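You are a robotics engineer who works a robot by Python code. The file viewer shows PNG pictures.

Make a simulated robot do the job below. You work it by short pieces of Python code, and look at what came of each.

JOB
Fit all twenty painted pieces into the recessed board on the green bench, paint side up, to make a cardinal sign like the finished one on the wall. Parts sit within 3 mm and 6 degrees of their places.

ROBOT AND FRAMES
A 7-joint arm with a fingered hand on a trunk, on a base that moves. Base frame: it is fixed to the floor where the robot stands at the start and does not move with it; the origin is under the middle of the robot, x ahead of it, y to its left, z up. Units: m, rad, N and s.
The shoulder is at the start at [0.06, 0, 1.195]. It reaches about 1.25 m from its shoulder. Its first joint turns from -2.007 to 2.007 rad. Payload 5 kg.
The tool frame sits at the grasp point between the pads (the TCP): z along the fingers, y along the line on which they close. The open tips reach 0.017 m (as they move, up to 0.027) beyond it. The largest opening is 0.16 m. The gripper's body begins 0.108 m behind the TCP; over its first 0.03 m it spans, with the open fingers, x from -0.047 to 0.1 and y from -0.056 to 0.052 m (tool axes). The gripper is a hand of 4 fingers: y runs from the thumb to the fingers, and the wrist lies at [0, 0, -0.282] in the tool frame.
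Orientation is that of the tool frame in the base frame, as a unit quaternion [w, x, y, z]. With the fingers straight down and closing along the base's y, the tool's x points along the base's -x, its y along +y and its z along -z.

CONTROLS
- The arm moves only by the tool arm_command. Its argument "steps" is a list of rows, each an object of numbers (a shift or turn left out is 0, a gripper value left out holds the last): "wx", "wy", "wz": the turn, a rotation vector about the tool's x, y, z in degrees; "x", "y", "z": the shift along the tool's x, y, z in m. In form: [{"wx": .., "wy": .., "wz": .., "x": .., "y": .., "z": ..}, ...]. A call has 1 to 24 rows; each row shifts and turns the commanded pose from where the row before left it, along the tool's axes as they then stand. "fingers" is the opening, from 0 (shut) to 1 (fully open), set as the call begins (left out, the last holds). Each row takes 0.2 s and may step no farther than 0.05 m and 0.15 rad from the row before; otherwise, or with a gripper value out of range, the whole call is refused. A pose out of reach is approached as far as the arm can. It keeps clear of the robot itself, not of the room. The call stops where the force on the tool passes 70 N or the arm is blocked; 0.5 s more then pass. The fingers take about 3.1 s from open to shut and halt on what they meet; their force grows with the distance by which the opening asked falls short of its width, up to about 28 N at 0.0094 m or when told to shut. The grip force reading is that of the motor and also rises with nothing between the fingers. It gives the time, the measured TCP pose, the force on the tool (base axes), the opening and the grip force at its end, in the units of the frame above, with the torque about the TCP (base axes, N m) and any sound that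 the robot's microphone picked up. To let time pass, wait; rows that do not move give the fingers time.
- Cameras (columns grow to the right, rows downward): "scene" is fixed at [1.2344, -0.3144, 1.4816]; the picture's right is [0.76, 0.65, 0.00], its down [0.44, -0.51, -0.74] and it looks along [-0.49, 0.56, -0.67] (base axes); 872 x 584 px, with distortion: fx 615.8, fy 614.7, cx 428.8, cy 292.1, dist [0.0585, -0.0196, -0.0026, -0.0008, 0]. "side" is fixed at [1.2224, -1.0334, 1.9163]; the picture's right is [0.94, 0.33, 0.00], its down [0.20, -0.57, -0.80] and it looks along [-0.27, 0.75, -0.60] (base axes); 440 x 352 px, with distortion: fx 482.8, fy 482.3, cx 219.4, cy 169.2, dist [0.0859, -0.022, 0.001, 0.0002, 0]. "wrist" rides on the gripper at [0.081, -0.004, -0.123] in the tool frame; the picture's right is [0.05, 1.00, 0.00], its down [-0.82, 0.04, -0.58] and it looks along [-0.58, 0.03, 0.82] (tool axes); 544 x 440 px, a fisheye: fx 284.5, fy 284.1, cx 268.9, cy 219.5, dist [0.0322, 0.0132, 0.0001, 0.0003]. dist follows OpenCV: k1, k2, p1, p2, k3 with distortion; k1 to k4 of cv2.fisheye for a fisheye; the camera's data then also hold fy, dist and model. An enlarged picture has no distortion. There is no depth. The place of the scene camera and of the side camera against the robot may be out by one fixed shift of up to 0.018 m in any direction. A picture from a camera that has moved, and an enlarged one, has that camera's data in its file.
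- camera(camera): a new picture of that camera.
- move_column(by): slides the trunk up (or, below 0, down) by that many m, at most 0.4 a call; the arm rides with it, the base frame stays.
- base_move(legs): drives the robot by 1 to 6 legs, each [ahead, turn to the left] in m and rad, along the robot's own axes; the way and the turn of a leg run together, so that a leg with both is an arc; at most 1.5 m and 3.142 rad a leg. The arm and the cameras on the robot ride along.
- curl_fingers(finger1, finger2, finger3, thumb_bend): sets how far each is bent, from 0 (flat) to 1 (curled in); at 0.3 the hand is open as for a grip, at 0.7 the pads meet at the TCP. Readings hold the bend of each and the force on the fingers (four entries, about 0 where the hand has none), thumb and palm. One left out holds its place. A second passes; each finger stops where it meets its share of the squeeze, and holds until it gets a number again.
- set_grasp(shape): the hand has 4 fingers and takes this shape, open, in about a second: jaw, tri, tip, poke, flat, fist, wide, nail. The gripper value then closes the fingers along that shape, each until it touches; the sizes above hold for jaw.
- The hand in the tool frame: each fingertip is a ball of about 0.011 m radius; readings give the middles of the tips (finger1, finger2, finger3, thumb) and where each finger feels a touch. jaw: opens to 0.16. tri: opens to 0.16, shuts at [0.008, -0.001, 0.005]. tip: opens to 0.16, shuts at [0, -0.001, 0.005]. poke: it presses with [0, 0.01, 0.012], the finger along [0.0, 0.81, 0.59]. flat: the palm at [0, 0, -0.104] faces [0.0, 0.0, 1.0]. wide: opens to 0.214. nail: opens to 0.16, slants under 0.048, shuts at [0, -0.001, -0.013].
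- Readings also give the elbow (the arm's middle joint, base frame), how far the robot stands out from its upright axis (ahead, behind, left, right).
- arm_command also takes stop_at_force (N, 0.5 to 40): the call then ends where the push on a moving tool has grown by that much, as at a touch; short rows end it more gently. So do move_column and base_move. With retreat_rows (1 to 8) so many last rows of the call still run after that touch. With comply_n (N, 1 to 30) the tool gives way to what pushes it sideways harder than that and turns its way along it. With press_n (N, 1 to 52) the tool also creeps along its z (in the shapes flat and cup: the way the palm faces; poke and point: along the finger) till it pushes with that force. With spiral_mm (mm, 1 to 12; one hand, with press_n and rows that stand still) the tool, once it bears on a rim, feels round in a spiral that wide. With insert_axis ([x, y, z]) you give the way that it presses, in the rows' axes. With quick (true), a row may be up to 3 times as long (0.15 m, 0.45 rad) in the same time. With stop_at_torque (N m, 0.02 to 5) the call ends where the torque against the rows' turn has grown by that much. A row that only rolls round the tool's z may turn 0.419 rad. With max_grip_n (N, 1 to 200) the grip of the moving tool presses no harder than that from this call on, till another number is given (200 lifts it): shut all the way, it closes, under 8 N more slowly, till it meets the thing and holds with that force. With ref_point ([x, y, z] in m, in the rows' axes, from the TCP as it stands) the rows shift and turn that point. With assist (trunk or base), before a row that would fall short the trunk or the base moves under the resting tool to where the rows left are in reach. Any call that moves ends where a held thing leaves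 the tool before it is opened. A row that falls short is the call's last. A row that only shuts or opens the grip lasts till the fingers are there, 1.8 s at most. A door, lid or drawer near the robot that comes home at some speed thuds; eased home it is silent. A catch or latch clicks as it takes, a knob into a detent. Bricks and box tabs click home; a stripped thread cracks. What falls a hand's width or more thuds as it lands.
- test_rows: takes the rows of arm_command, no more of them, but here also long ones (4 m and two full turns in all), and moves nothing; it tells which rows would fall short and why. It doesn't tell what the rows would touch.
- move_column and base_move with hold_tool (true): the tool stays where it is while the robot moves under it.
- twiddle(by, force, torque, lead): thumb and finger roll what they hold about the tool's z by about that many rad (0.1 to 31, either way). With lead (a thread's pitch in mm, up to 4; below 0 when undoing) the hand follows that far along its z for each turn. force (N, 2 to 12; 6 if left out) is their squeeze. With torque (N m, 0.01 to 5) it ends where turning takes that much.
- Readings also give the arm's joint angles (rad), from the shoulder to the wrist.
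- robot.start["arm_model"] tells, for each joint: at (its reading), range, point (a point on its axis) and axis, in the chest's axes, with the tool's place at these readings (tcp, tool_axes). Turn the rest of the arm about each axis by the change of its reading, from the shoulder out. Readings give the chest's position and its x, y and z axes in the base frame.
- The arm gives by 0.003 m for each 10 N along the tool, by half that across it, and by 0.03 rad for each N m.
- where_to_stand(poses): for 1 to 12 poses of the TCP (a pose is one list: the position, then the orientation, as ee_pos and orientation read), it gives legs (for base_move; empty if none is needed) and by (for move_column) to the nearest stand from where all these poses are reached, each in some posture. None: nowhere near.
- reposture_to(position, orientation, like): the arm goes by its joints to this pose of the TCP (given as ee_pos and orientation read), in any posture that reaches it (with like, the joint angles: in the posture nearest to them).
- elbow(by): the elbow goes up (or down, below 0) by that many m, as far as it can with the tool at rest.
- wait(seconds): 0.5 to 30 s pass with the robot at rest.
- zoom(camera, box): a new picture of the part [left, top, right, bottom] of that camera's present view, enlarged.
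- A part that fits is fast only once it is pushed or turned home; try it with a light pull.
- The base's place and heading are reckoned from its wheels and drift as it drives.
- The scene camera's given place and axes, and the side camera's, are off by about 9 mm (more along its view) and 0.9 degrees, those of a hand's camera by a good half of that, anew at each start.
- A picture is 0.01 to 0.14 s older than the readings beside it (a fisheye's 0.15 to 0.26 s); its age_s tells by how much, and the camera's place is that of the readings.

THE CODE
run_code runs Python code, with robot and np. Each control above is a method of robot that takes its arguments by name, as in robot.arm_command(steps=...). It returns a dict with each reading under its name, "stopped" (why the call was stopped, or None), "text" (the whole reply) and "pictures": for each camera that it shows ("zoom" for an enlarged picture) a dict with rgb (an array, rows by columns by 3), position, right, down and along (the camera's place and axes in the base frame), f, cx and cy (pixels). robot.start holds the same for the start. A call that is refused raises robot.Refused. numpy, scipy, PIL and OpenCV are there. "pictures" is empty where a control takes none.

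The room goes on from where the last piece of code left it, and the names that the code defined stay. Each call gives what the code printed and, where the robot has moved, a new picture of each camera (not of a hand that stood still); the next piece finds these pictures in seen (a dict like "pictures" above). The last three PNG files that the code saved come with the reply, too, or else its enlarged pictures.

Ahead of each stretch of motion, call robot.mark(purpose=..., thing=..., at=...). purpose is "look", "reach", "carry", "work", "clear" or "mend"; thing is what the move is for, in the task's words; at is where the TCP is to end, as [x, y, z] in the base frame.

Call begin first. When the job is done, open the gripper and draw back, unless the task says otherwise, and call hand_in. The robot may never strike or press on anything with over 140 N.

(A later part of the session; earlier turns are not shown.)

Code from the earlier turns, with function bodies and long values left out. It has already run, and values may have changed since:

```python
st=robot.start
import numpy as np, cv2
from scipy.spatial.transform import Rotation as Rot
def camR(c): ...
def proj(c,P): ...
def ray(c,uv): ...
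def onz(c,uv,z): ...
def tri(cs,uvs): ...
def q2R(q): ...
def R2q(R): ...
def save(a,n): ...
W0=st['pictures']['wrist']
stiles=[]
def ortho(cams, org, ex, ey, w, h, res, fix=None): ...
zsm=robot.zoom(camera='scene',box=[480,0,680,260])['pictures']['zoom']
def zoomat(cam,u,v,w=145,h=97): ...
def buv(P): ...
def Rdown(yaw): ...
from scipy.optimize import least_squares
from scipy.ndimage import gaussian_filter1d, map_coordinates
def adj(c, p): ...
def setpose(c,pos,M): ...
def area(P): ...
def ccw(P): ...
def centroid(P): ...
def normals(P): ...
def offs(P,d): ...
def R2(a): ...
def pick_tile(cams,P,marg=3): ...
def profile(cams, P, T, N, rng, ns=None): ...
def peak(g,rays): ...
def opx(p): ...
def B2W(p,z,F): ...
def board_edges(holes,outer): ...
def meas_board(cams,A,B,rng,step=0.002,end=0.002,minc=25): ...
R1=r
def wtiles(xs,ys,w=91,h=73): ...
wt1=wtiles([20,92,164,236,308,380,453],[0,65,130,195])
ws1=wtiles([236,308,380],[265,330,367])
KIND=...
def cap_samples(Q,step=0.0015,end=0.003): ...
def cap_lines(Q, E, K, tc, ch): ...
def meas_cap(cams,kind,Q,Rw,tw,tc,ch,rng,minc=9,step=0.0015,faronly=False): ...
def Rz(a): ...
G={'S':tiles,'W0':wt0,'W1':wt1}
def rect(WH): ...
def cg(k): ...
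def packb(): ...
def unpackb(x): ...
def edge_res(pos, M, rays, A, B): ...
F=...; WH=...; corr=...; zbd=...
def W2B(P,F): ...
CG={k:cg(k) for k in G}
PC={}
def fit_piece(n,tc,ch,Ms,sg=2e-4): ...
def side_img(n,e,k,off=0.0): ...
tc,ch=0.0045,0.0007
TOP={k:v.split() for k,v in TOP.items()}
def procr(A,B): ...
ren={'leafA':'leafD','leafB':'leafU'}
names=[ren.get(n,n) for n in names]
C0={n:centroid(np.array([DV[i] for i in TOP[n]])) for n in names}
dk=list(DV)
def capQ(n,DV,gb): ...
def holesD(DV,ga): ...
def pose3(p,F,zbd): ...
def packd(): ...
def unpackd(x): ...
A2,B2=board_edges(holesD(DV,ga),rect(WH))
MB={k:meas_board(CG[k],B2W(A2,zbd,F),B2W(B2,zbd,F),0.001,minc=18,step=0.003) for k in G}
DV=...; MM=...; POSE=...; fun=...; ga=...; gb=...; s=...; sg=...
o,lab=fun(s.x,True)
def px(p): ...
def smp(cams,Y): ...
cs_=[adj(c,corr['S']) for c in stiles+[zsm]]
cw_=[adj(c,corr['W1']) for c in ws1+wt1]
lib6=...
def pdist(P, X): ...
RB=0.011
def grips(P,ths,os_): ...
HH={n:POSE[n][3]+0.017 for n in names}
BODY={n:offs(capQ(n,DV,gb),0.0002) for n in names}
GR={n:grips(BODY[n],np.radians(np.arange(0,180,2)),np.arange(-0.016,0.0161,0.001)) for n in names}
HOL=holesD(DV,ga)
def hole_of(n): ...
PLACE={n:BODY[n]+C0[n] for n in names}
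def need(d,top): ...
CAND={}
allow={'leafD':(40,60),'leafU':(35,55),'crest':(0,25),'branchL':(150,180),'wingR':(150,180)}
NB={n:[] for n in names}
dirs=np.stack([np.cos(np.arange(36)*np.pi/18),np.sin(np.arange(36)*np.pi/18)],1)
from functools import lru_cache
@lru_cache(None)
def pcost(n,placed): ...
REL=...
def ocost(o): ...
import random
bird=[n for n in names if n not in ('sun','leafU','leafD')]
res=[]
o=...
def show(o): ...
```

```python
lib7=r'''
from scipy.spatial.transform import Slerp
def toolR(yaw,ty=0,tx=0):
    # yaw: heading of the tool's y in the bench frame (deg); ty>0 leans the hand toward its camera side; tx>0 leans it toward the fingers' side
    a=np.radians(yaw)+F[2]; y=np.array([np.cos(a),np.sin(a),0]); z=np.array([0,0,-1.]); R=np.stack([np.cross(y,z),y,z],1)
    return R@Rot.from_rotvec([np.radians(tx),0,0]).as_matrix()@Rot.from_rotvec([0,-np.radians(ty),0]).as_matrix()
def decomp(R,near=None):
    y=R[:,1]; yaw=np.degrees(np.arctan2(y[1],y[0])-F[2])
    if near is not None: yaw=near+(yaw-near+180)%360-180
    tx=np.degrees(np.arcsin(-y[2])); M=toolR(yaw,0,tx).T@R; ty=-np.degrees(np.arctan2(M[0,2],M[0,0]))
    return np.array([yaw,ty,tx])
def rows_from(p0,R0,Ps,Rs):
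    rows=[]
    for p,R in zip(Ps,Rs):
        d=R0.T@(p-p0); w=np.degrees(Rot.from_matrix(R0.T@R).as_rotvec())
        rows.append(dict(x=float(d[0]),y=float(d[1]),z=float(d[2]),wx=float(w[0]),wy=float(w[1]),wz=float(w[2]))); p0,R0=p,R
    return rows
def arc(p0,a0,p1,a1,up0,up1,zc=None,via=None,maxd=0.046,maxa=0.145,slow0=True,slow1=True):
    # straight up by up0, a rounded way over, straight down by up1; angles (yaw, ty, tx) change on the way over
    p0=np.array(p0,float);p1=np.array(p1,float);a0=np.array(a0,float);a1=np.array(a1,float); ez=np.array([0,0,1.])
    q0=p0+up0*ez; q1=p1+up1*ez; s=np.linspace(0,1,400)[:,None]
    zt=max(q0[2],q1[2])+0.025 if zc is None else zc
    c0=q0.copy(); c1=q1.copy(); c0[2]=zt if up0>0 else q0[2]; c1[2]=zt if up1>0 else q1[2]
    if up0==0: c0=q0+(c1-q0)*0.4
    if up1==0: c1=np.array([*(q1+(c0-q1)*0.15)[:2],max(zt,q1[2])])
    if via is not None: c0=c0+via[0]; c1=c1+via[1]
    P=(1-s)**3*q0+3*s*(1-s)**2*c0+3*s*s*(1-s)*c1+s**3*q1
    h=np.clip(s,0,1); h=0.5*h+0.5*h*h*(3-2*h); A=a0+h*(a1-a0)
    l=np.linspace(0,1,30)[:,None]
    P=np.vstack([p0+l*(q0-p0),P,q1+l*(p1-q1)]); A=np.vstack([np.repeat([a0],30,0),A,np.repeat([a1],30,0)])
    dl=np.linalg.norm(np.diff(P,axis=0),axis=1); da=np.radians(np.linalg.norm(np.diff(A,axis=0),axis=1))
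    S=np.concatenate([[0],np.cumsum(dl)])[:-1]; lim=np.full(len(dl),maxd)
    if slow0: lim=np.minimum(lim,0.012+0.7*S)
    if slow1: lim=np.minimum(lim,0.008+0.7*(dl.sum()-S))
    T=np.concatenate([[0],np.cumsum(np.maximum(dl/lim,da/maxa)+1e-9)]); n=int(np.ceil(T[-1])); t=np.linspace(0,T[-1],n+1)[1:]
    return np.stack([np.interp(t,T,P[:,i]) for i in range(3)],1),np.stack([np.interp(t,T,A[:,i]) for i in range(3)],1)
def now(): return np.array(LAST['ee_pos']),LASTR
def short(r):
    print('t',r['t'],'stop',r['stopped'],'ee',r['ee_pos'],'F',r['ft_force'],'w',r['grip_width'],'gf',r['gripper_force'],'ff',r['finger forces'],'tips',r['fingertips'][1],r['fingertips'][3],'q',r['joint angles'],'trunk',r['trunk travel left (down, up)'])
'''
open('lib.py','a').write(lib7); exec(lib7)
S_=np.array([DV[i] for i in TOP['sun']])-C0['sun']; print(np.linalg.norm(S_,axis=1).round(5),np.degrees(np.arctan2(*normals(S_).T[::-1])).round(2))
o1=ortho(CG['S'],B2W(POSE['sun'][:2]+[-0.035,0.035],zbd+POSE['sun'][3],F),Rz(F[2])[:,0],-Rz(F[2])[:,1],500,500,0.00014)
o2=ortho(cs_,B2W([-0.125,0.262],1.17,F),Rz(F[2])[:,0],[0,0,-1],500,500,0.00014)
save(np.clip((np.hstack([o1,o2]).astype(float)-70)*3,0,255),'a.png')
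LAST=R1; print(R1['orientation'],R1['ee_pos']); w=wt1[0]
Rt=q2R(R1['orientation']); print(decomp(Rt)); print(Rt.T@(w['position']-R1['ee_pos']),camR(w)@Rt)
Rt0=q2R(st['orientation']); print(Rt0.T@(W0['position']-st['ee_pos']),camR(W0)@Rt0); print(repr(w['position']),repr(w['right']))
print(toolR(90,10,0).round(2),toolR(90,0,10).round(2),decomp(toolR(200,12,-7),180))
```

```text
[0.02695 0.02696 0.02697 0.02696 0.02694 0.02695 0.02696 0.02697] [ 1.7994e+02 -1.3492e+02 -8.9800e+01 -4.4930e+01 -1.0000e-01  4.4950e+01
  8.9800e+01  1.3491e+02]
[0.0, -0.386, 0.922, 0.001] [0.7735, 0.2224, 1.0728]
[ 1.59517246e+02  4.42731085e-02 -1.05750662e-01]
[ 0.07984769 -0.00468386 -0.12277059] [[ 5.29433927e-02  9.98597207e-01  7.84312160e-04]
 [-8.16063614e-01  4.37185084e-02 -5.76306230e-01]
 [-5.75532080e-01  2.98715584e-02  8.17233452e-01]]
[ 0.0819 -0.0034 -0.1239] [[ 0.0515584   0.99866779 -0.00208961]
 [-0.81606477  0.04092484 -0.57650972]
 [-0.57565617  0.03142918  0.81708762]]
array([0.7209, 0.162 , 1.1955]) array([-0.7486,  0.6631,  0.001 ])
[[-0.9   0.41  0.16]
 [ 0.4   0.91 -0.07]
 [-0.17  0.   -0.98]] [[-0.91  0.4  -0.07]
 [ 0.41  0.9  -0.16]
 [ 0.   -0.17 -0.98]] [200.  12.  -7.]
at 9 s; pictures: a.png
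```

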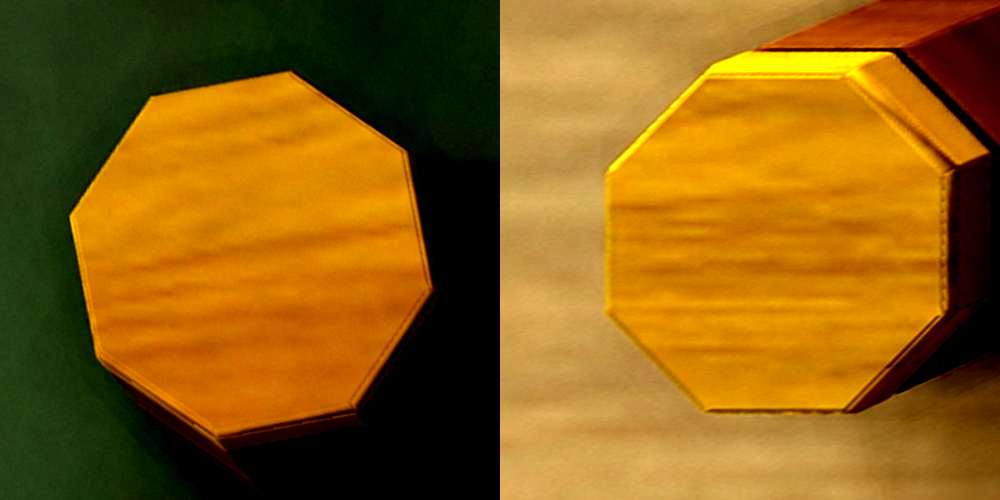

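```python
POSE['sun'][2]+=np.pi/2; print(np.degrees(POSE['sun'][2]))
CMD={'p':np.array(R1['ee_pos'])*0.5+0.5*(wt1[0]['position']-Rt@np.array([0.081,-0.004,-0.123])),'a':np.array([159.55,0,0.])}
LOG=[]
def run(Ps,As,test=False,**kw):
    global LAST
    rows=rows_from(CMD['p'],toolR(*CMD['a']),Ps,[toolR(*a) for a in As])
    if test: 
        t=robot.test_rows(steps=rows[:24])['text']; print(len(rows),t); return
    i=0
    while i<len(rows):
        n=len(rows)-i; n=n if n<=24 else min(24,(n+1)//2)
        r=robot.arm_command(steps=rows[i:i+n],**kw); LAST=r; i+=n; kw.pop('fingers',None)
        if r['stopped']:
            CMD['p']=np.array(r['ee_pos']); CMD['a']=decomp(q2R(r['orientation']),As[i-1][0]); print('STOPPED',r['text']); break
        CMD['p']=np.array(Ps[i-1]); CMD['a']=np.array(As[i-1])
    LOG.append((CMD['p'].copy(),CMD['a'].copy(),{k:v for k,v in r.items() if k!='pictures'}))
    short(r); print('  err mm',((np.array(r['ee_pos'])-CMD['p'])*1000).round(1),'deg',(decomp(q2R(r['orientation']),CMD['a'][0])-CMD['a']).round(2))
    return r
p1=B2W(POSE['sun'][:2],zbd+POSE['sun'][3]+0.048,F); a1=[135+np.degrees(POSE['sun'][2]),0,0]
Ps,As=arc(CMD['p'],CMD['a'],p1,a1,0,0.015,zc=0.99,slow0=False); print(Ps.round(3))
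run(Ps,As,test=True)
```

```text
10.45053340256953
[[0.814 0.215 1.062]
 [0.855 0.208 1.051]
 [0.895 0.2   1.039]
 [0.934 0.193 1.026]
 [0.973 0.185 1.011]
 [1.011 0.178 0.994]
 [1.047 0.172 0.972]
 [1.077 0.166 0.944]
 [1.094 0.163 0.911]
 [1.096 0.163 0.891]
 [1.096 0.163 0.881]]
11 every row is in reach
fingertips at the last pose, as now bent (base frame): [[1.007, 0.25, 0.893], [1.049, 0.239, 0.875], [1.058, 0.282, 0.893], [1.144, 0.083, 0.877]]
at 9 s; pictures: scene, wrist, side
```

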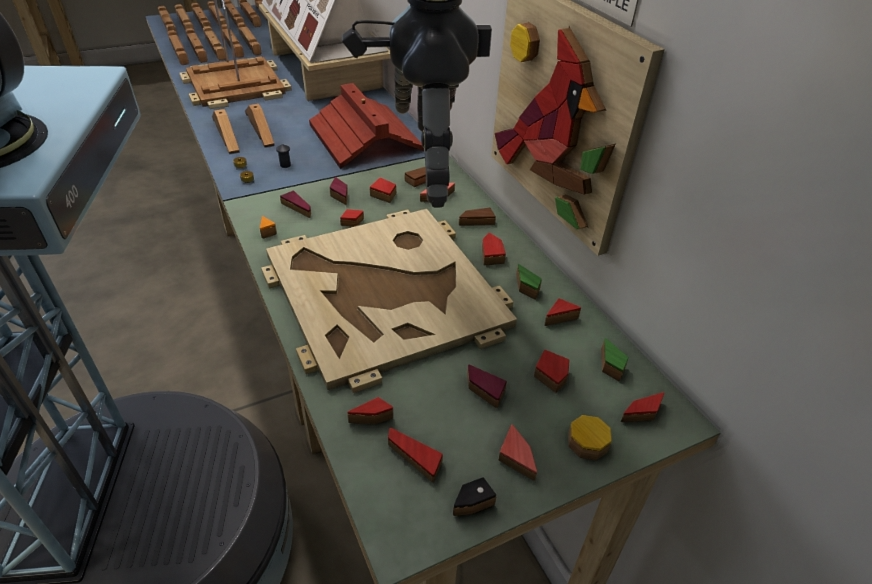

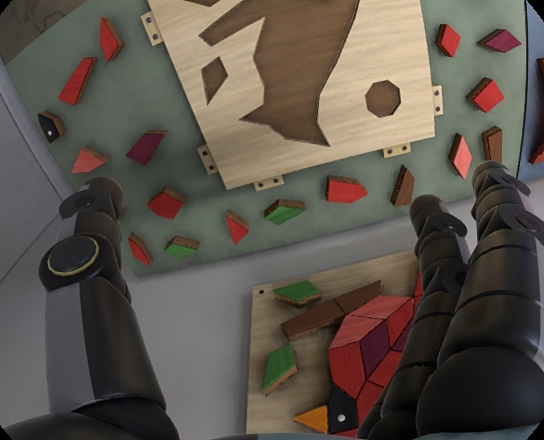

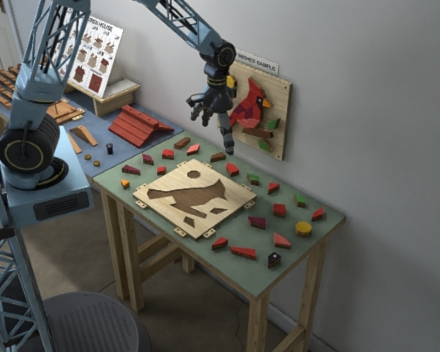

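```python
CMD0=(CMD['p'].copy(),CMD['a'].copy())
robot.mark(purpose='reach',thing='yellow sun piece',at=[float(v) for v in B2W(POSE['sun'][:2],0.84,F)])
r=run(Ps,As,fingers=0.066/0.16)
print(r['text']); print({k:v for k,v in r['pictures']['wrist'].items() if k!='rgb'})
```

```text
t 11.5 stop None ee [1.097, 0.1618, 0.8801] F [-0.1, 0.0, -0.2] w 0.0661 gf 0.0 ff [0.0, 0.1, 0.0, 0.1, 0.0, 0.0] tips [-0.0001, 0.0431, 0.0062] [0.0006, -0.046, 0.0037] q [0.504, 0.946, 0.225, 1.422, -0.258, 0.801, -1.511] trunk [-0.55, 0.44]
  err mm [ 1.3 -0.8 -0.6] deg [-0.15 -0.03  0.11]
t: 11.5
ee_pos: [1.097, 0.1618, 0.8801]
orientation: [0.0, -0.269, 0.963, -0.001]
ft_force: [-0.1, 0.0, -0.2]
wrist_torque: [-0.02, -0.04, -0.02]
grip_width: 0.0661
gripper_force: 0.0
shape: tip
bend: [0.05, 0.54, 0.05, 0.53]
finger forces: [0.0, 0.1, 0.0, 0.1, 0.0, 0.0]
fingertips: [[0.0306, 0.1194, -0.0092], [-0.0001, 0.0431, 0.0062], [-0.0302, 0.1208, -0.0102], [0.0006, -0.046, 0.0037]]
joint angles: [0.504, 0.946, 0.225, 1.422, -0.258, 0.801, -1.511]
elbow: [0.7923, -0.0309, 1.453]
joints allow a turn about the tool's z of: [5.411, -1.92]
trunk travel left (down, up): [-0.55, 0.44]
robot x, y, heading: [0.3439, -0.2074, 0.797]
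stands out: [0.865, 0.31, 0.35, 0.371]
chest position: [0.3434, -0.2072, 1.1947]
chest axes: [[0.7009, 0.7132, 0.0001], [-0.7132, 0.7009, 0.0001], [0.0, -0.0001, 1.0]]
Traceback (most recent call last):
  File "code23", line 5, in <module>
    print(r['text']); print({k:v for k,v in r['pictures']['wrist'].items() if k!='rgb'})
                                            ~~~~~~~~~~~~~^^^^^^^^^
KeyError: 'wrist'
at 11 s; pictures: scene, wrist, side
```

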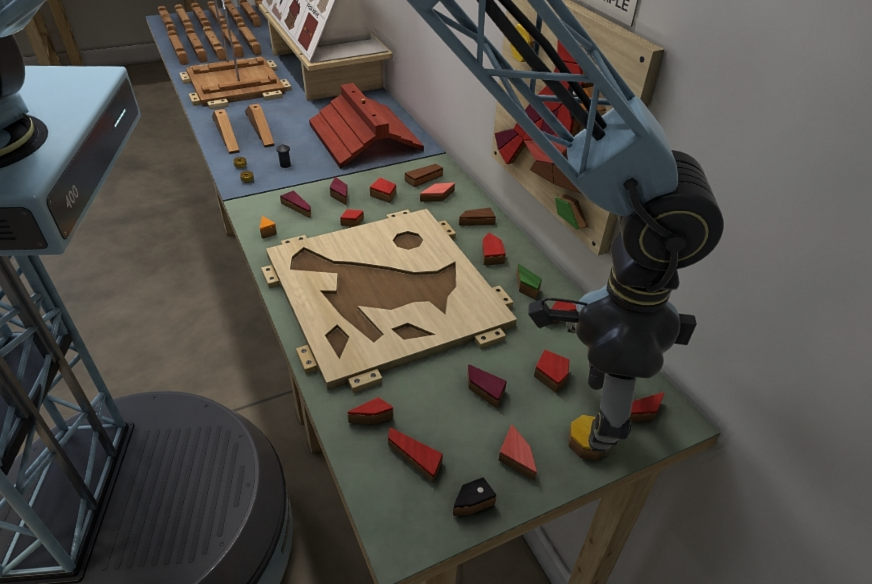

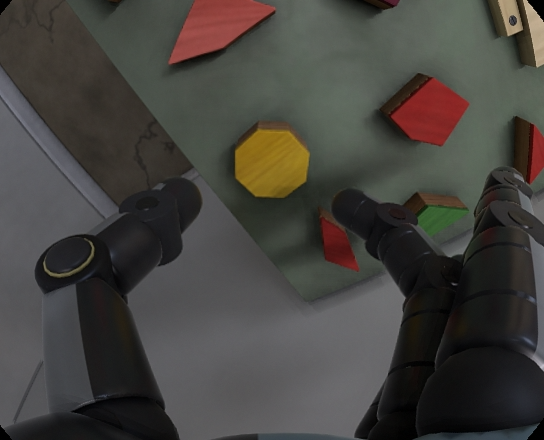

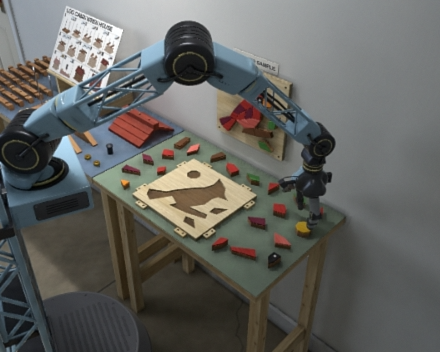

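```python
lib8=r'''
def wview(extra=True):
    T=[robot.zoom(camera='wrist',box=[x0,y0,x0+180,y0+150])['pictures']['zoom'] for y0 in (0,135) for x0 in (20,182,344)]
    return T
def hand_mask_ok(cam_R_tool,P):
    return np.ones(len(P),bool)
def scene_items(skip=()):
    # pieces that stand still, with their poses
    return [(n,capQ(n,DV,gb),*pose3(POSE[n],F,zbd)) for n in names if n not in skip and n not in HELD]
def locate(T,c0,skip=(),rngs=((0.008,8e-3),(0.004,3e-3),(0.002,1e-3),(0.001,5e-4)),use_pieces=True,verbose=True,prior=(0.003,0.005)):
    # camera pose against the board's edges and the loose pieces
    p=np.zeros(6); A2,B2=board_edges(holesD(DV,ga),rect(WH)); A=B2W(A2,zbd,F); B=B2W(B2,zbd,F)
    items=[it for it in scene_items(skip) if it[0] not in PLACED] if use_pieces else []
    for rng,sg in rngs:
        c=adj(c0,p); cams=[setpose(t,c['position'],camR(c)) for t in T]
        E,r_,P=meas_board(cams,A,B,rng,minc=15); k=visible(c['position'],P); E,r_=E[k],r_[k]
        RA=[r_];AA=[A[E]];BB=[B[E]];lab=['board']*len(E)
        for n,Q,Rw,t in items:
            if np.linalg.norm(t-c['position'])>0.45: continue
            E,K,r_,_=meas_cap(cams,KIND[n],Q,Rw,t,tc,ch,rng,step=0.003)
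            if len(E)<8: continue
            a,b=cap_lines(Q,E,K,tc,ch); RA.append(r_); AA.append(a@Rw.T+t); BB.append(b@Rw.T+t); lab+=[n]*len(E)
        RA,AA,BB=np.vstack(RA),np.vstack(AA),np.vstack(BB); lab=np.array(lab)
        def fun(x):
            c=adj(c0,x); return np.concatenate([edge_res(c['position'],camR(c),RA,AA,BB)/sg,x/np.array([prior[0]]*3+[prior[1]]*3)])
        s=least_squares(fun,p,loss='cauchy',x_scale=0.001); p=s.x
    o=np.abs(fun(p)[:-6])*sg*1000
    if verbose: print('locate',(p*1000).round(1),{str(l):(int((lab==l).sum()),round(float(np.median(o[lab==l])),2)) for l in set(lab)})
    return adj(c0,p),(RA,AA,BB)
def visible(pos,P):
    ok=np.ones(len(P),bool)
    if len(P)==0: return ok
    for n in PLACED:
        Q=offs(BODY[n],0.0015)@R2(POSE[n][2]).T+POSE[n][:2]; zt=zbd+POSE[n][3]
        for z in np.linspace(zbd+0.002,zt,4):
            X=P+(pos-P)*((z-P[:,2])/(pos[2]-P[:,2]))[:,None]; ok&=(pdist(Q,W2B(X,F))[0]>0)|(P[:,2]>z)
    return ok
def recam(T,c): return [setpose(t,c['position'],camR(c)) for t in T]
'''
open('lib.py','a').write(lib8); exec(lib8)
HELD=[];PLACED=[]
T2=wview(); print(T2[0]['f'],T2[1]['f'])
c2,obs2=locate(T2,T2[0])
Rc=toolR(*CMD['a']); print('cam in cmd tool',Rc.T@(c2['position']-CMD['p']),'given',Rc.T@(T2[0]['position']-CMD['p']))
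print(camR(c2)@Rc); 
c1=CG['W1'][0]; Rc=toolR(*CMD0[1]); print('W1',Rc.T@(c1['position']-CMD0[0])); print(camR(c1)@Rc)
fa=zoomat('wrist',150,215,130,130); fb=zoomat('wrist',385,225,130,130)
save(cv2.resize(np.hstack([fa['rgb'],fb['rgb']]),None,fx=1.5,fy=1.5,interpolation=cv2.INTER_CUBIC)*1.0,'a.png')
hs=robot.zoom(camera='scene',box=[500,130,760,480])['pictures']['zoom']; save(cv2.resize(hs['rgb'],None,fx=1.6,fy=1.6,interpolation=cv2.INTER_CUBIC),'b.png')
R2_=LAST
```

```text
443.1 679.5
locate [ 1.6 -0.1  1.9 -5.2  4.3  1.8] {'leafU': (32, 0.1), 'sun': (40, 0.35), 'belly1': (52, 0.19), 'mask': (19, 0.57), 'neck': (48, 0.52), 'wingR': (48, 0.35), 'wingP1': (32, 0.78), 'crest': (45, 0.34), 'board': (15, 0.09)}
cam in cmd tool [ 0.07784433 -0.00507277 -0.12473729] given [ 0.07917169 -0.00418791 -0.1228806 ]
[[ 0.05083688  0.9986995   0.00386157]
 [-0.81838328  0.04387378 -0.57299556]
 [-0.5724198   0.02596906  0.81954938]]
W1 [ 0.07891764 -0.00419178 -0.12284055]
[[ 5.37219701e-02  9.98555881e-01  3.20985418e-04]
 [-8.17273303e-01  4.41537193e-02 -5.74556175e-01]
 [-5.73740620e-01  3.06039568e-02  8.18465087e-01]]
at 11 s; pictures: a.png, b.png
```

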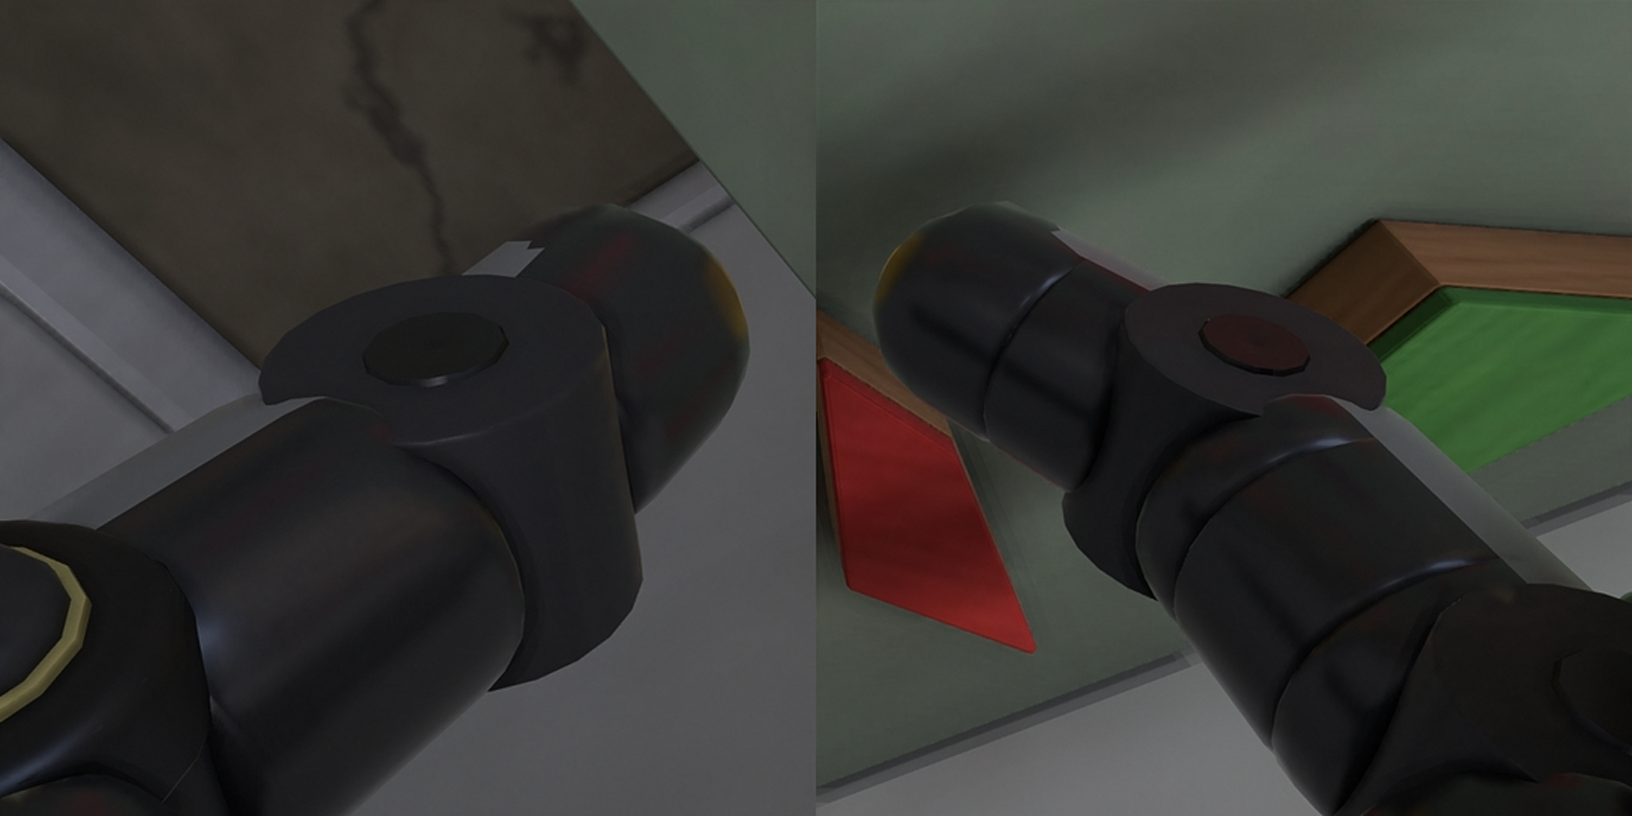

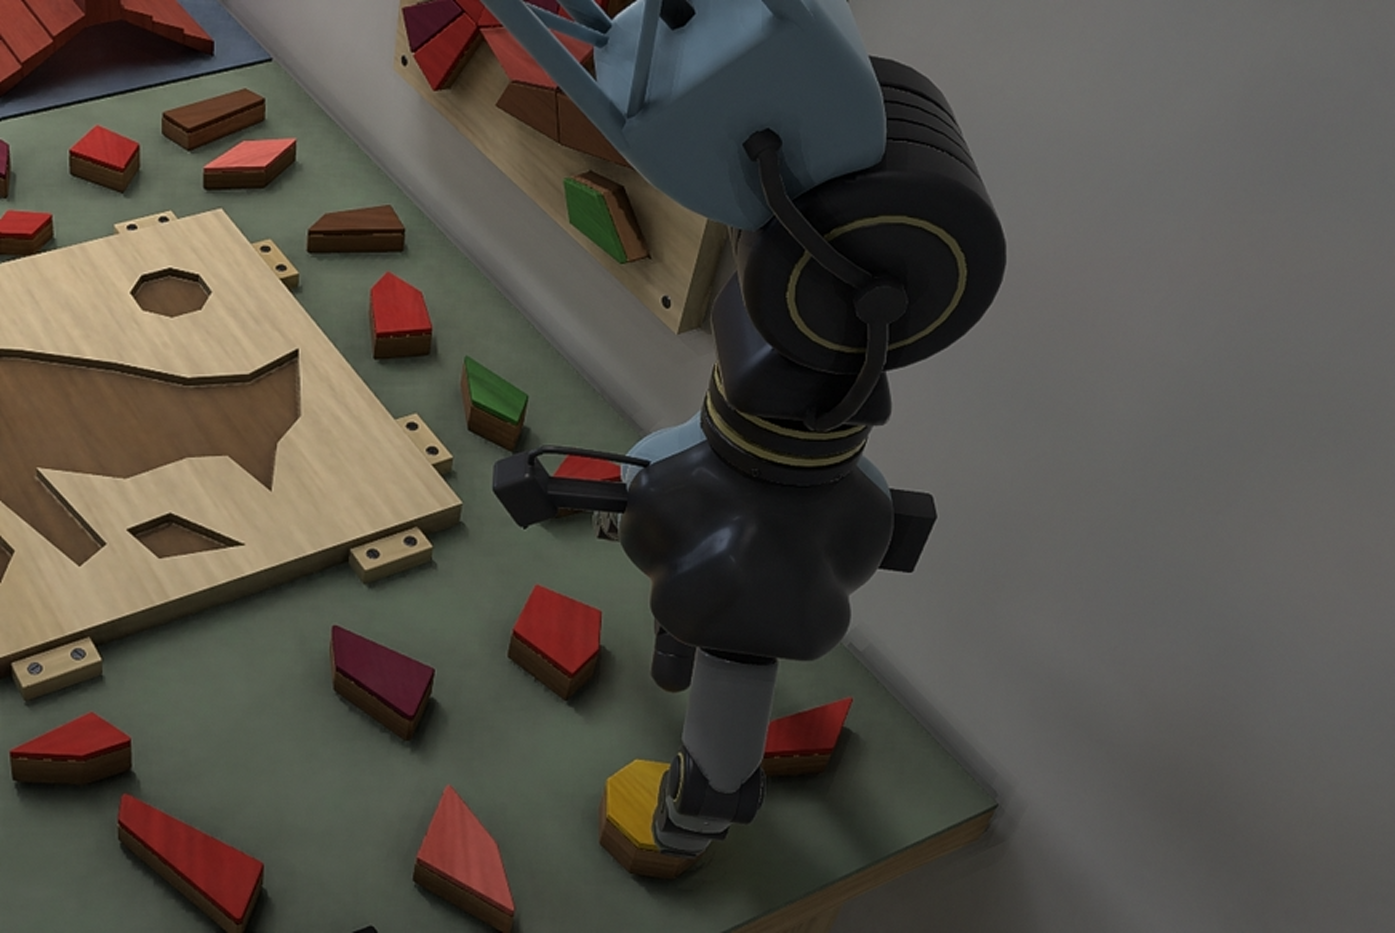

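```python
Mct=(camR(c2)@toolR(*CMD['a'])+camR(c1)@toolR(*CMD0[1]))/2; U_,S_,V_=np.linalg.svd(Mct); Mct=U_@V_   # camera axes in tool axes
pct=np.array([0.081,-0.004,-0.123])
def toolcam(t,p=None): return setpose(t,pct if p is None else p,Mct)
def ball_ring(c,b,r,ph):
    v=b-c['position']; d=np.linalg.norm(v); v/=d; e1=np.cross(v,[0,1.,0]); e1/=np.linalg.norm(e1); e2=np.cross(v,e1); al=np.arcsin(r/d)
    return c['position']+d*(np.cos(al)[...,None]*v+np.sin(al)[...,None]*(np.cos(ph)[...,None]*e1+np.sin(ph)[...,None]*e2))
tips=np.array(R2_['fingertips']); ims=[]
for t,b in ((fa,tips[3]),(fb,tips[1])):
    c=toolcam(t); im=cv2.resize(np.clip(t['rgb']*2.0,0,255).astype(np.uint8),None,fx=1.5,fy=1.5,interpolation=cv2.INTER_CUBIC); ph=np.radians(np.arange(0,360,15.))
    uv=proj(c,ball_ring(c,b,np.full(len(ph),0.011),ph))
    for p,a_ in zip(uv,ph):
        q=tuple(int(round(v)) for v in (p+0.5)*1.5-0.5); cv2.circle(im,q,2,(255,255,0),-1)
        if round(np.degrees(a_))%45==0: cv2.putText(im,str(round(np.degrees(a_))),q,0,0.4,(255,255,255),1)
    ims.append(im)
save(np.hstack(ims),'a.png')
```

```text
at 11 s; pictures: a.png
```

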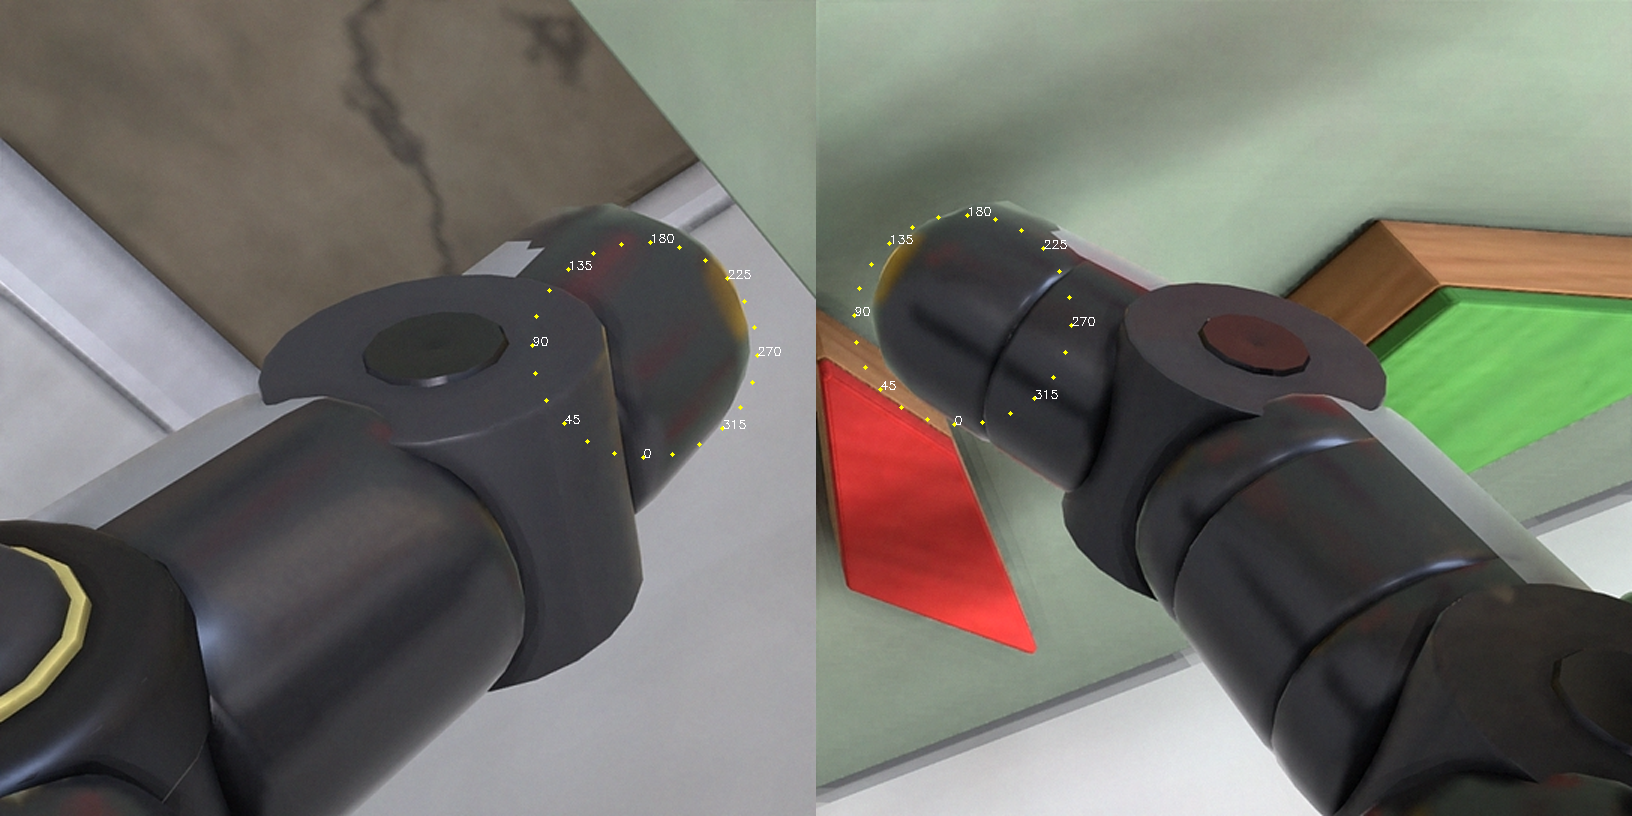

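```python
def virt(T,cen_,w=0.05,n=600,p=None):
    c=[toolcam(t,p) for t in T]; v=cen_-c[0]['position']; v/=np.linalg.norm(v); e1=np.cross(v,[0,1.,0]); e1/=np.linalg.norm(e1); e2=np.cross(v,e1)
    im=ortho(c,cen_+e2*w/2+e1*w/2,-e2,-e1,n,n,w/n); return np.clip(im*2.0,0,255).astype(np.uint8)
def ballpic(sets,p=None):
    rows=[]
    for T,tp in sets:
        ims=[]
        for b,r_ in ((tp[3],0.0125),(tp[1],0.011)):
            im=virt(T,np.array(b),w=0.04,n=480,p=p); cv2.circle(im,(240,240),int(round(r_/0.04*480)),(255,255,0),1); ims.append(im)
        rows.append(np.hstack(ims))
    return np.vstack(rows)
save(ballpic([([fa,fb],R2_['fingertips']),(wt1,R1['fingertips'])]),'a.png')
print([np.round(x['fingertips'],4).tolist() for x in (st,R1,R2_)])
```

```text
[[[0.0299, 0.0897, 0.0072], [0.0005, 0.0898, 0.007], [-0.0292, 0.0901, 0.007], [-0.0002, -0.0921, 0.0039]], [[0.0294, 0.121, -0.0123], [-0.0003, 0.0901, 0.0066], [-0.0301, 0.1211, -0.012], [0.0005, -0.0928, 0.0037]], [[0.0306, 0.1194, -0.0092], [-0.0001, 0.0431, 0.0062], [-0.0302, 0.1208, -0.0102], [0.0006, -0.046, 0.0037]]]
at 11 s; pictures: a.png
```

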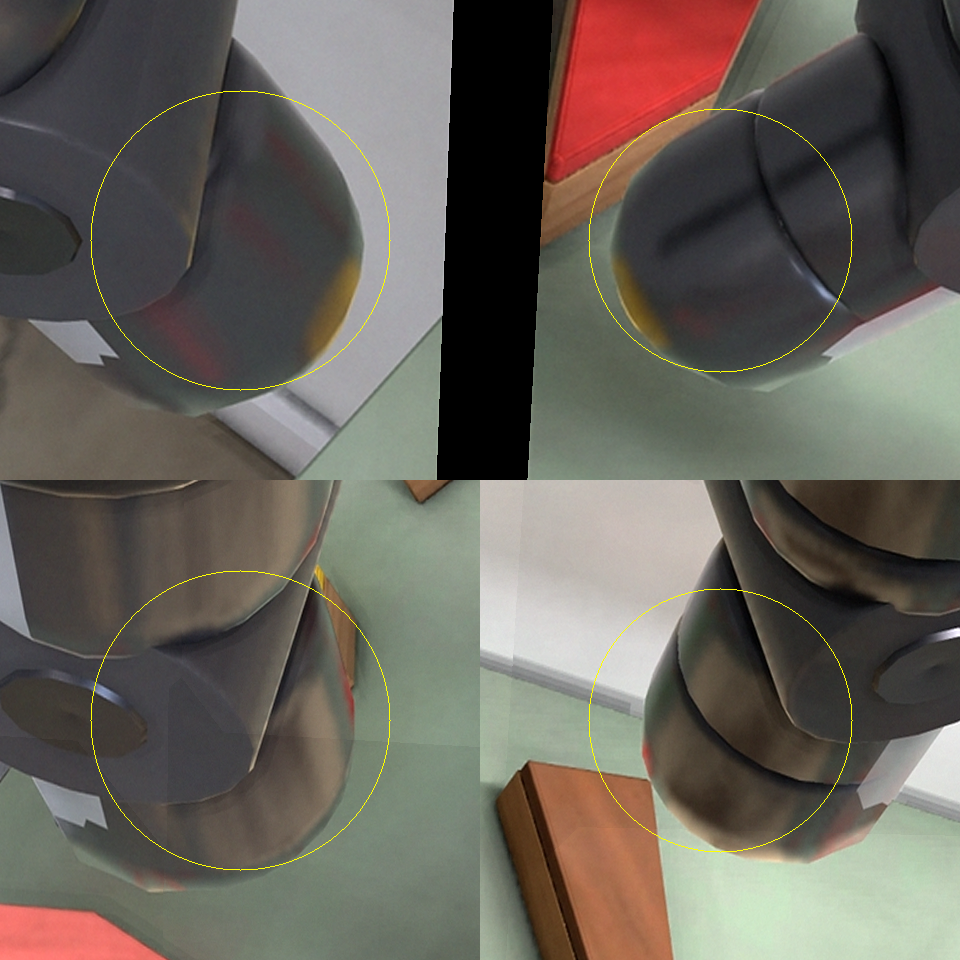

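```python
def virt_pt(cen_,uv,w=0.04,n=480,p=pct):
    v=cen_-p; v=v/np.linalg.norm(v); e1=np.cross(v,[0,1.,0]); e1/=np.linalg.norm(e1); e2=np.cross(v,e1)
    uv=np.array(uv,float); X=cen_+e2*w/2+e1*w/2-uv[:,:1]*w/n*e2-uv[:,1:]*w/n*e1; d=X-p; return d/np.linalg.norm(d,axis=1,keepdims=True)
def arcpts(im,c,r,a0,a1):
    out=[]; f=im.astype(np.float32)
    for a in np.radians(np.arange(a0,a1,4)):
        s=np.arange(r-14,r+14,0.5); x=(c[0]+s*np.cos(a)).astype(np.float32); y=(c[1]+s*np.sin(a)).astype(np.float32)
        pr=cv2.remap(f,x[None],y[None],cv2.INTER_LINEAR)[0]; g=np.linalg.norm(gaussian_filter1d(pr,2,axis=0,order=1),axis=1); j=g.argmax(); out.append((x[j],y[j]))
    return np.array(out)
data=[]
for T,b,r_,c_,rr,a0,a1,bt in [([fa,fb],tips[3],0,(205,255),158,-25,80,[0,-0.0457,0.0039]),([fa,fb],tips[1],1,(272,250),140,95,205,[0,0.0432,0.0063]),(wt1,np.array(R1['fingertips'][3]),0,(197,253),157,0,90,[0,-0.0926,0.0039]),(wt1,np.array(R1['fingertips'][1]),1,(303,244),138,90,180,[0,0.0902,0.0065])]:
    im=virt(T,b,w=0.04,n=480); data.append((virt_pt(b,arcpts(im,c_,rr,a0,a1)),np.array(bt),r_))
def fun(x,fix):
    out=[]
    for d,b,k in data:
        v=b-x[:3]; out.append((np.linalg.norm(np.cross(d,v),axis=1)-x[3+k])/0.0002)
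    return np.concatenate(out+[(x[3:]-[0.0125,0.011])/fix])
for fix in (1e-5,1e-3):
    s=least_squares(fun,np.r_[pct,0.0125,0.011],args=(fix,),loss='cauchy',x_scale=0.001); print(s.x.round(4),np.median(np.abs(s.fun))*0.2)
    if fix==1e-5: pfit=s.x[:3].copy()
sz=zoomat('scene',605,405); szc=adj(sz,corr['S']); im=np.clip(sz['rgb']*2.0,0,255).astype(np.uint8)
for p_,col in ((pct,(0,255,255)),(pfit,(255,255,0))):
    Rt_=camR(c2).T@Mct; 
    for b,r_ in ((tips[1],0.011),(tips[3],0.0125)):
        bw=c2['position']+Rt_@(b-p_); ph=np.radians(np.arange(0,360,8.)); 
        for q in proj(szc,ball_ring(szc,bw,np.full(len(ph),r_),ph)): cv2.circle(im,tuple(int(round(v)) for v in q),1,col,-1)
save(cv2.resize(im,None,fx=1.6,fy=1.6,interpolation=cv2.INTER_CUBIC),'a.png')
```

```text
[ 0.0767 -0.0042 -0.1166  0.0125  0.011 ] 0.22030368909185805
[ 0.0757 -0.0027 -0.1163  0.0127  0.0098] 0.11466101489920542
at 11 s; pictures: a.png
```

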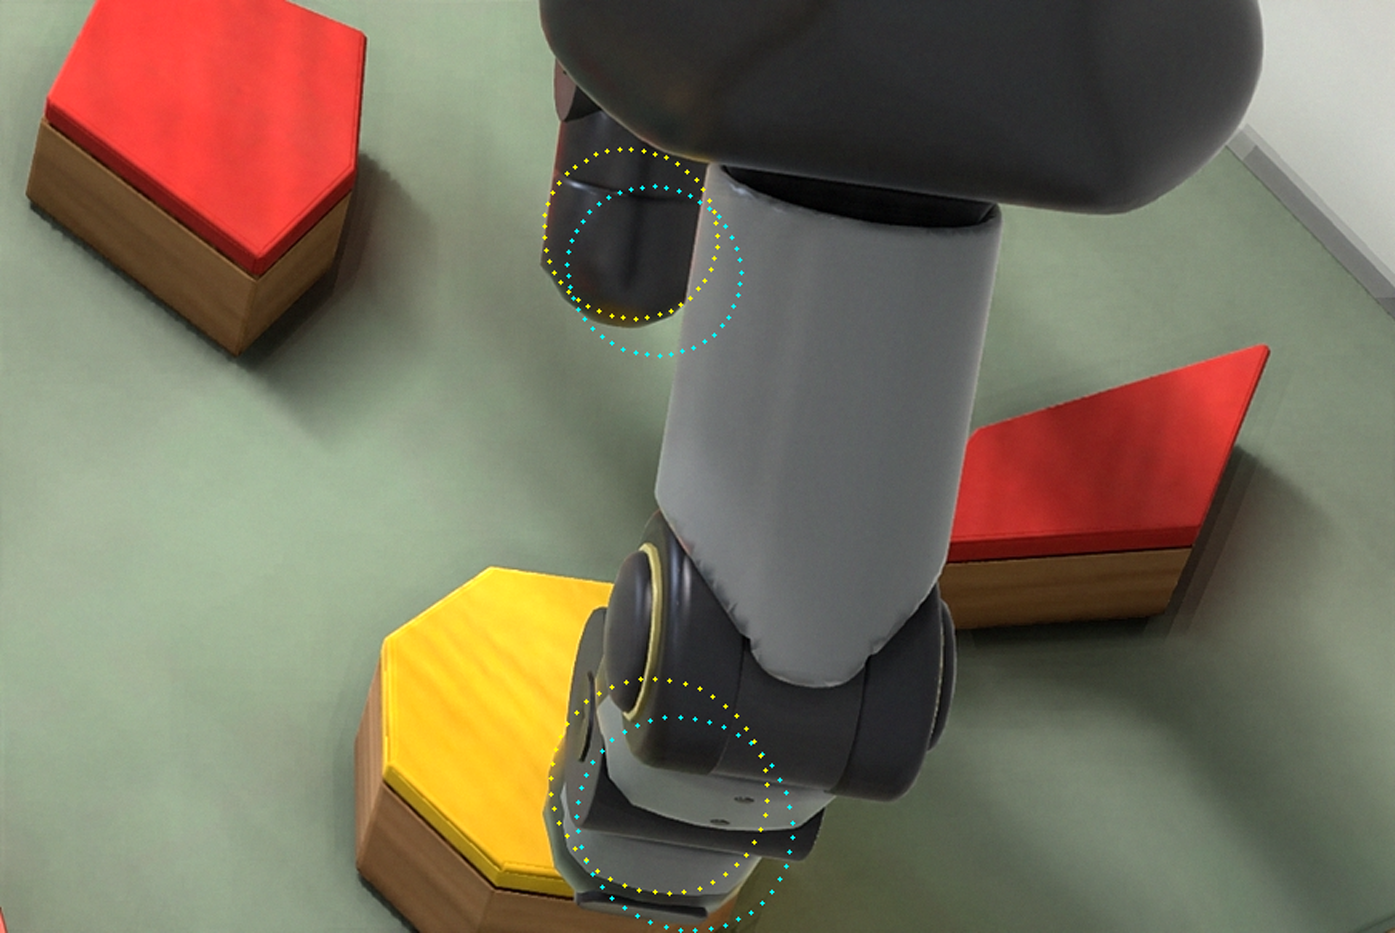

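```python
pct=np.array([0.0765,-0.0038,-0.1172])
dl=CMD['p']+toolR(*CMD['a'])@pct-c2['position']; print(dl)
F[:2]+=dl[:2]; zbd+=dl[2]
for k in corr: corr[k][:3]+=dl
CG={k:cg(k) for k in G}; c2=adj(c2,np.r_[dl,0,0,0]); print(F,zbd)
def onx(c,uv,x): d=ray(c,uv); return c['position']+d*((x-c['position'][0])/d[0])
ca,cb_=toolcam(fa),toolcam(fb); cwr=toolcam(seen['wrist'])
print('thumb distal',onx(ca,np.array([436,348])/1.5,0.0145),onx(ca,np.array([262,385])/1.5,0.0135),'mid',onx(cwr,(70,257),0.018),onx(cwr,(37,272),0.016))
print('finger distal',onx(cb_,np.array([1254-816,344])/1.5,0.013),onx(cb_,np.array([1385-816,385])/1.5,0.012),'mid',onx(cwr,(450,272),0.014))
print('thumb base',onx(cwr,(58,415),0.0),onx(cwr,(165,405),0.0))
# hand outline from the scene camera, on the tool's y=0 plane
hsc=adj(hs,corr['S']); Rt_=toolR(*CMD['a'])
def ony(uv,y):
    d=Rt_.T@ray(hsc,np.array(uv)/1.6); o=Rt_.T@(hsc['position']-CMD['p']); return (o+d*((y-o[1])/d[1])).round(3)
for nm,uv,y in [('box tr',(937,515),-0.012),('box br',(915,572),-0.012),('palm r',(893,520),-0.015),('palm l',(620,525),-0.015),('lobe r',(851,620),-0.04),('lobe l',(651,600),-0.04),('cam',(493,475),0),('cam b',(527,527),-0.01),('motor r',(1005,255),-0.03),('motor c',(882,298),-0.055)]: print(nm,ony(uv,y))
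```

```text
[ 0.00048536  0.0017865  -0.00753729]
[ 0.69676635  0.20618742 -0.42033571] 0.8158834704377703
thumb distal [ 0.0145     -0.05221184 -0.02066921] [ 0.0135     -0.0636934  -0.02538342] mid [ 0.018      -0.06583879 -0.05992937] [ 0.016      -0.07713688 -0.06673745]
finger distal [ 0.013       0.05699115 -0.01777153] [ 0.012       0.0665643  -0.02143812] mid [ 0.014       0.06410904 -0.05563021]
thumb base [ 0.         -0.05669785 -0.10410866] [ 0.         -0.02701421 -0.09449217]
box tr [-0.062 -0.012 -0.16 ]
box br [-0.063 -0.012 -0.129]
palm r [-0.046 -0.015 -0.158]
palm l [ 0.052 -0.015 -0.137]
lobe r [-0.036 -0.04  -0.127]
lobe l [ 0.038 -0.04  -0.124]
cam [ 0.103  0.    -0.141]
cam b [ 0.087 -0.01  -0.125]
motor r [-0.041 -0.03  -0.29 ]
motor c [-0.001 -0.055 -0.286]
at 11 s; pictures: none, as the robot has not moved
```

```python
lib9=r'''
MT=np.array([0,-0.0005,0.0051])
def vis_tool(c):
    R=camR(c).T@Mct; return c['position']-R@pct,R
def fit_planar(n,cams_list,rngs=((0.003,3e-3),(0.0015,1e-3),(0.0008,5e-4)),freez=False,verbose=True):
    Q=capQ(n,DV,gb); p=POSE[n].copy(); p0=p.copy()
    for rng,sg in rngs:
        Ms=[meas_cap(cams,KIND[n],Q,*pose3(p,F,zbd),tc,ch,rng) for cams in cams_list]
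        def fun(x):
            Rw,t=pose3(x,F,zbd); out=[]
            for cams,(E,K,r_,_) in zip(cams_list,Ms):
                if len(E)==0: continue
                a,b=cap_lines(Q,E,K,tc,ch); out.append(edge_res(cams[0]['position'],camR(cams[0]),r_,a@Rw.T+t,b@Rw.T+t)/sg)
            return np.concatenate(out+[(x-p0)/np.array([0.002,0.002,0.05,0.002 if freez else 0.00002])])
        s=least_squares(fun,p,loss='cauchy',x_scale=[0.001,0.001,0.03,0.001]); p=s.x
    if verbose: print(n,'moved mm',((p-p0)[[0,1,3]]*1000).round(2),'deg',round(np.degrees(p[2]-p0[2]),2),'edges',[np.bincount(m[0],minlength=len(Q)).tolist() for m in Ms],'res',round(np.median(np.abs(s.fun[:-4]))*sg*1000,2))
    return p
def pick_pose(n,pose=None):
    g=GRIP[n]; p=POSE[n] if pose is None else pose
    M=B2W(p[:2]+R2(p[2])@g['mid'],zbd+p[3]-g['dz'],F); yaw=g['yaw']+np.degrees(p[2]); yaw=g['near']+(yaw-g['near']+180)%360-180
    a=np.array([yaw,g['ty'],g['tx']]); return M-toolR(*a)@MT,a
def to_cmd(pt,Rt_,c):
    # the command that brings the tool, as the camera c finds it now, to the pose pt,Rt_
    pv,Rv=vis_tool(c); Rc=toolR(*CMD['a']); return CMD['p']+(pt-pv),decomp(Rt_@Rv.T@Rc,CMD['a'][0])
def line(p1,a1,fr):
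    fr=np.array(fr,float)[:,None]; return CMD['p']+fr*(p1-CMD['p']),CMD['a']+fr*(np.array(a1)-CMD['a'])
def down(p1,a1,first=0.55,last=0.004,step=0.014):
    # the sideways correction and the turn end early, the rest is straight down and eases in
    d=CMD['p'][2]-p1[2]; zs=[0,last]
    while zs[-1]<d: zs.append(zs[-1]+min(step,2*(zs[-1]-zs[-2])))
    zs=np.array(zs); zs=zs*d/zs[-1]; h=zs[::-1][1:]; f=np.clip((d-h)/(d*first),0,1)[:,None]
    P=CMD['p']+f*(p1-CMD['p']); P[:,2]=p1[2]+h; return P,CMD['a']+f*(np.array(a1)-CMD['a'])
def still(n=1,**kw): return run(np.repeat([CMD['p']],n,0),np.repeat([CMD['a']],n,0),**kw)
'''
open('lib.py','a').write(lib9); exec(lib9)
GRIP={'sun':dict(mid=np.zeros(2),yaw=135,near=145,ty=0,tx=-1.9,dz=0.004,w=0.049)}
pp=fit_planar('sun',[recam(T2,c2)])
pt,at=pick_pose('sun',pp); p1,a1=to_cmd(pt,toolR(*at),c2); print((p1-CMD['p']).round(4),a1)
Ps,As=down(p1,a1); print(((Ps-p1)*1000).round(1))
robot.mark(purpose='reach',thing='yellow sun piece',at=[float(v) for v in p1])
r=run(Ps,As)
r=still(1,fingers=0,max_grip_n=6); print(r['text'])
```

```text
sun moved mm [-0.07 -0.08 -0.01] deg 0.18 edges [[10, 10, 10, 10, 10, 10, 10, 10]] res 0.13
[ 0.0001  0.0023 -0.0544] [ 1.45714767e+02  5.18887004e-02 -2.00410041e+00]
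[[-0.1 -1.5 43.2]
 [-0.  -0.6 32. ]
 [ 0.   0.  20.8]
 [ 0.   0.   9.6]
 [ 0.   0.   3.2]
 [ 0.   0.   0. ]]
t 13.0 stop None ee [1.0968, 0.165, 0.8275] F [0.1, 0.1, -0.5] w 0.0661 gf 0.1 ff [0.1, 0.1, 0.1, 0.1, 0.0, 0.0] tips [-0.0001, 0.0431, 0.0062] [0.0006, -0.046, 0.0037] q [0.518, 1.026, 0.237, 1.403, -0.255, 0.747, -1.532] trunk [-0.55, 0.44]
  err mm [0.9 0.1 1.1] deg [-0.06 -0.28  0.27]
t 14.7 stop None ee [1.0966, 0.1652, 0.8278] F [0.6, 1.1, 1.4] w 0.0454 gf 6.1 ff [1.1, 5.6, 0.1, 0.0, 5.7, 0.1] tips [-0.0002, 0.032, 0.0067] [-0.0001, -0.0364, 0.0035] q [0.518, 1.026, 0.237, 1.403, -0.255, 0.747, -1.532] trunk [-0.55, 0.44]
  err mm [0.7 0.3 1.4] deg [-0.06 -0.28  0.27]
t: 14.7
ee_pos: [1.0966, 0.1652, 0.8278]
orientation: [-0.006, -0.272, 0.962, 0.014]
ft_force: [0.6, 1.1, 1.4]
mean force: [0.12, -0.09, 0.05]
wrist_torque: [0.07, 0.13, -0.01]
grip_width: 0.0454
gripper_force: 6.1
shape: tip
bend: [0.13, 0.59, 0.13, 0.58]
finger forces: [1.1, 5.6, 0.1, 0.0, 5.7, 0.1]
fingertips: [[0.0297, 0.1096, -0.0022], [-0.0002, 0.032, 0.0067], [-0.0299, 0.1091, -0.0022], [-0.0001, -0.0364, 0.0035]]
touch: [[0.0298, 0.1101, 0.0056], [0.0008, 0.024, 0.007], -, [0.0, -0.0252, 0.0041]]
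joint angles: [0.518, 1.026, 0.237, 1.403, -0.255, 0.747, -1.532]
elbow: [0.8138, -0.0296, 1.4178]
joints allow a turn about the tool's z of: [5.411, -1.92]
trunk travel left (down, up): [-0.55, 0.44]
robot x, y, heading: [0.3439, -0.2074, 0.797]
stands out: [0.863, 0.31, 0.35, 0.365]
chest position: [0.3435, -0.207, 1.1947]
chest axes: [[0.7009, 0.7133, -0.0001], [-0.7133, 0.7009, 0.0001], [0.0001, 0.0, 1.0]]
at 15 s; pictures: scene, wrist, side
```

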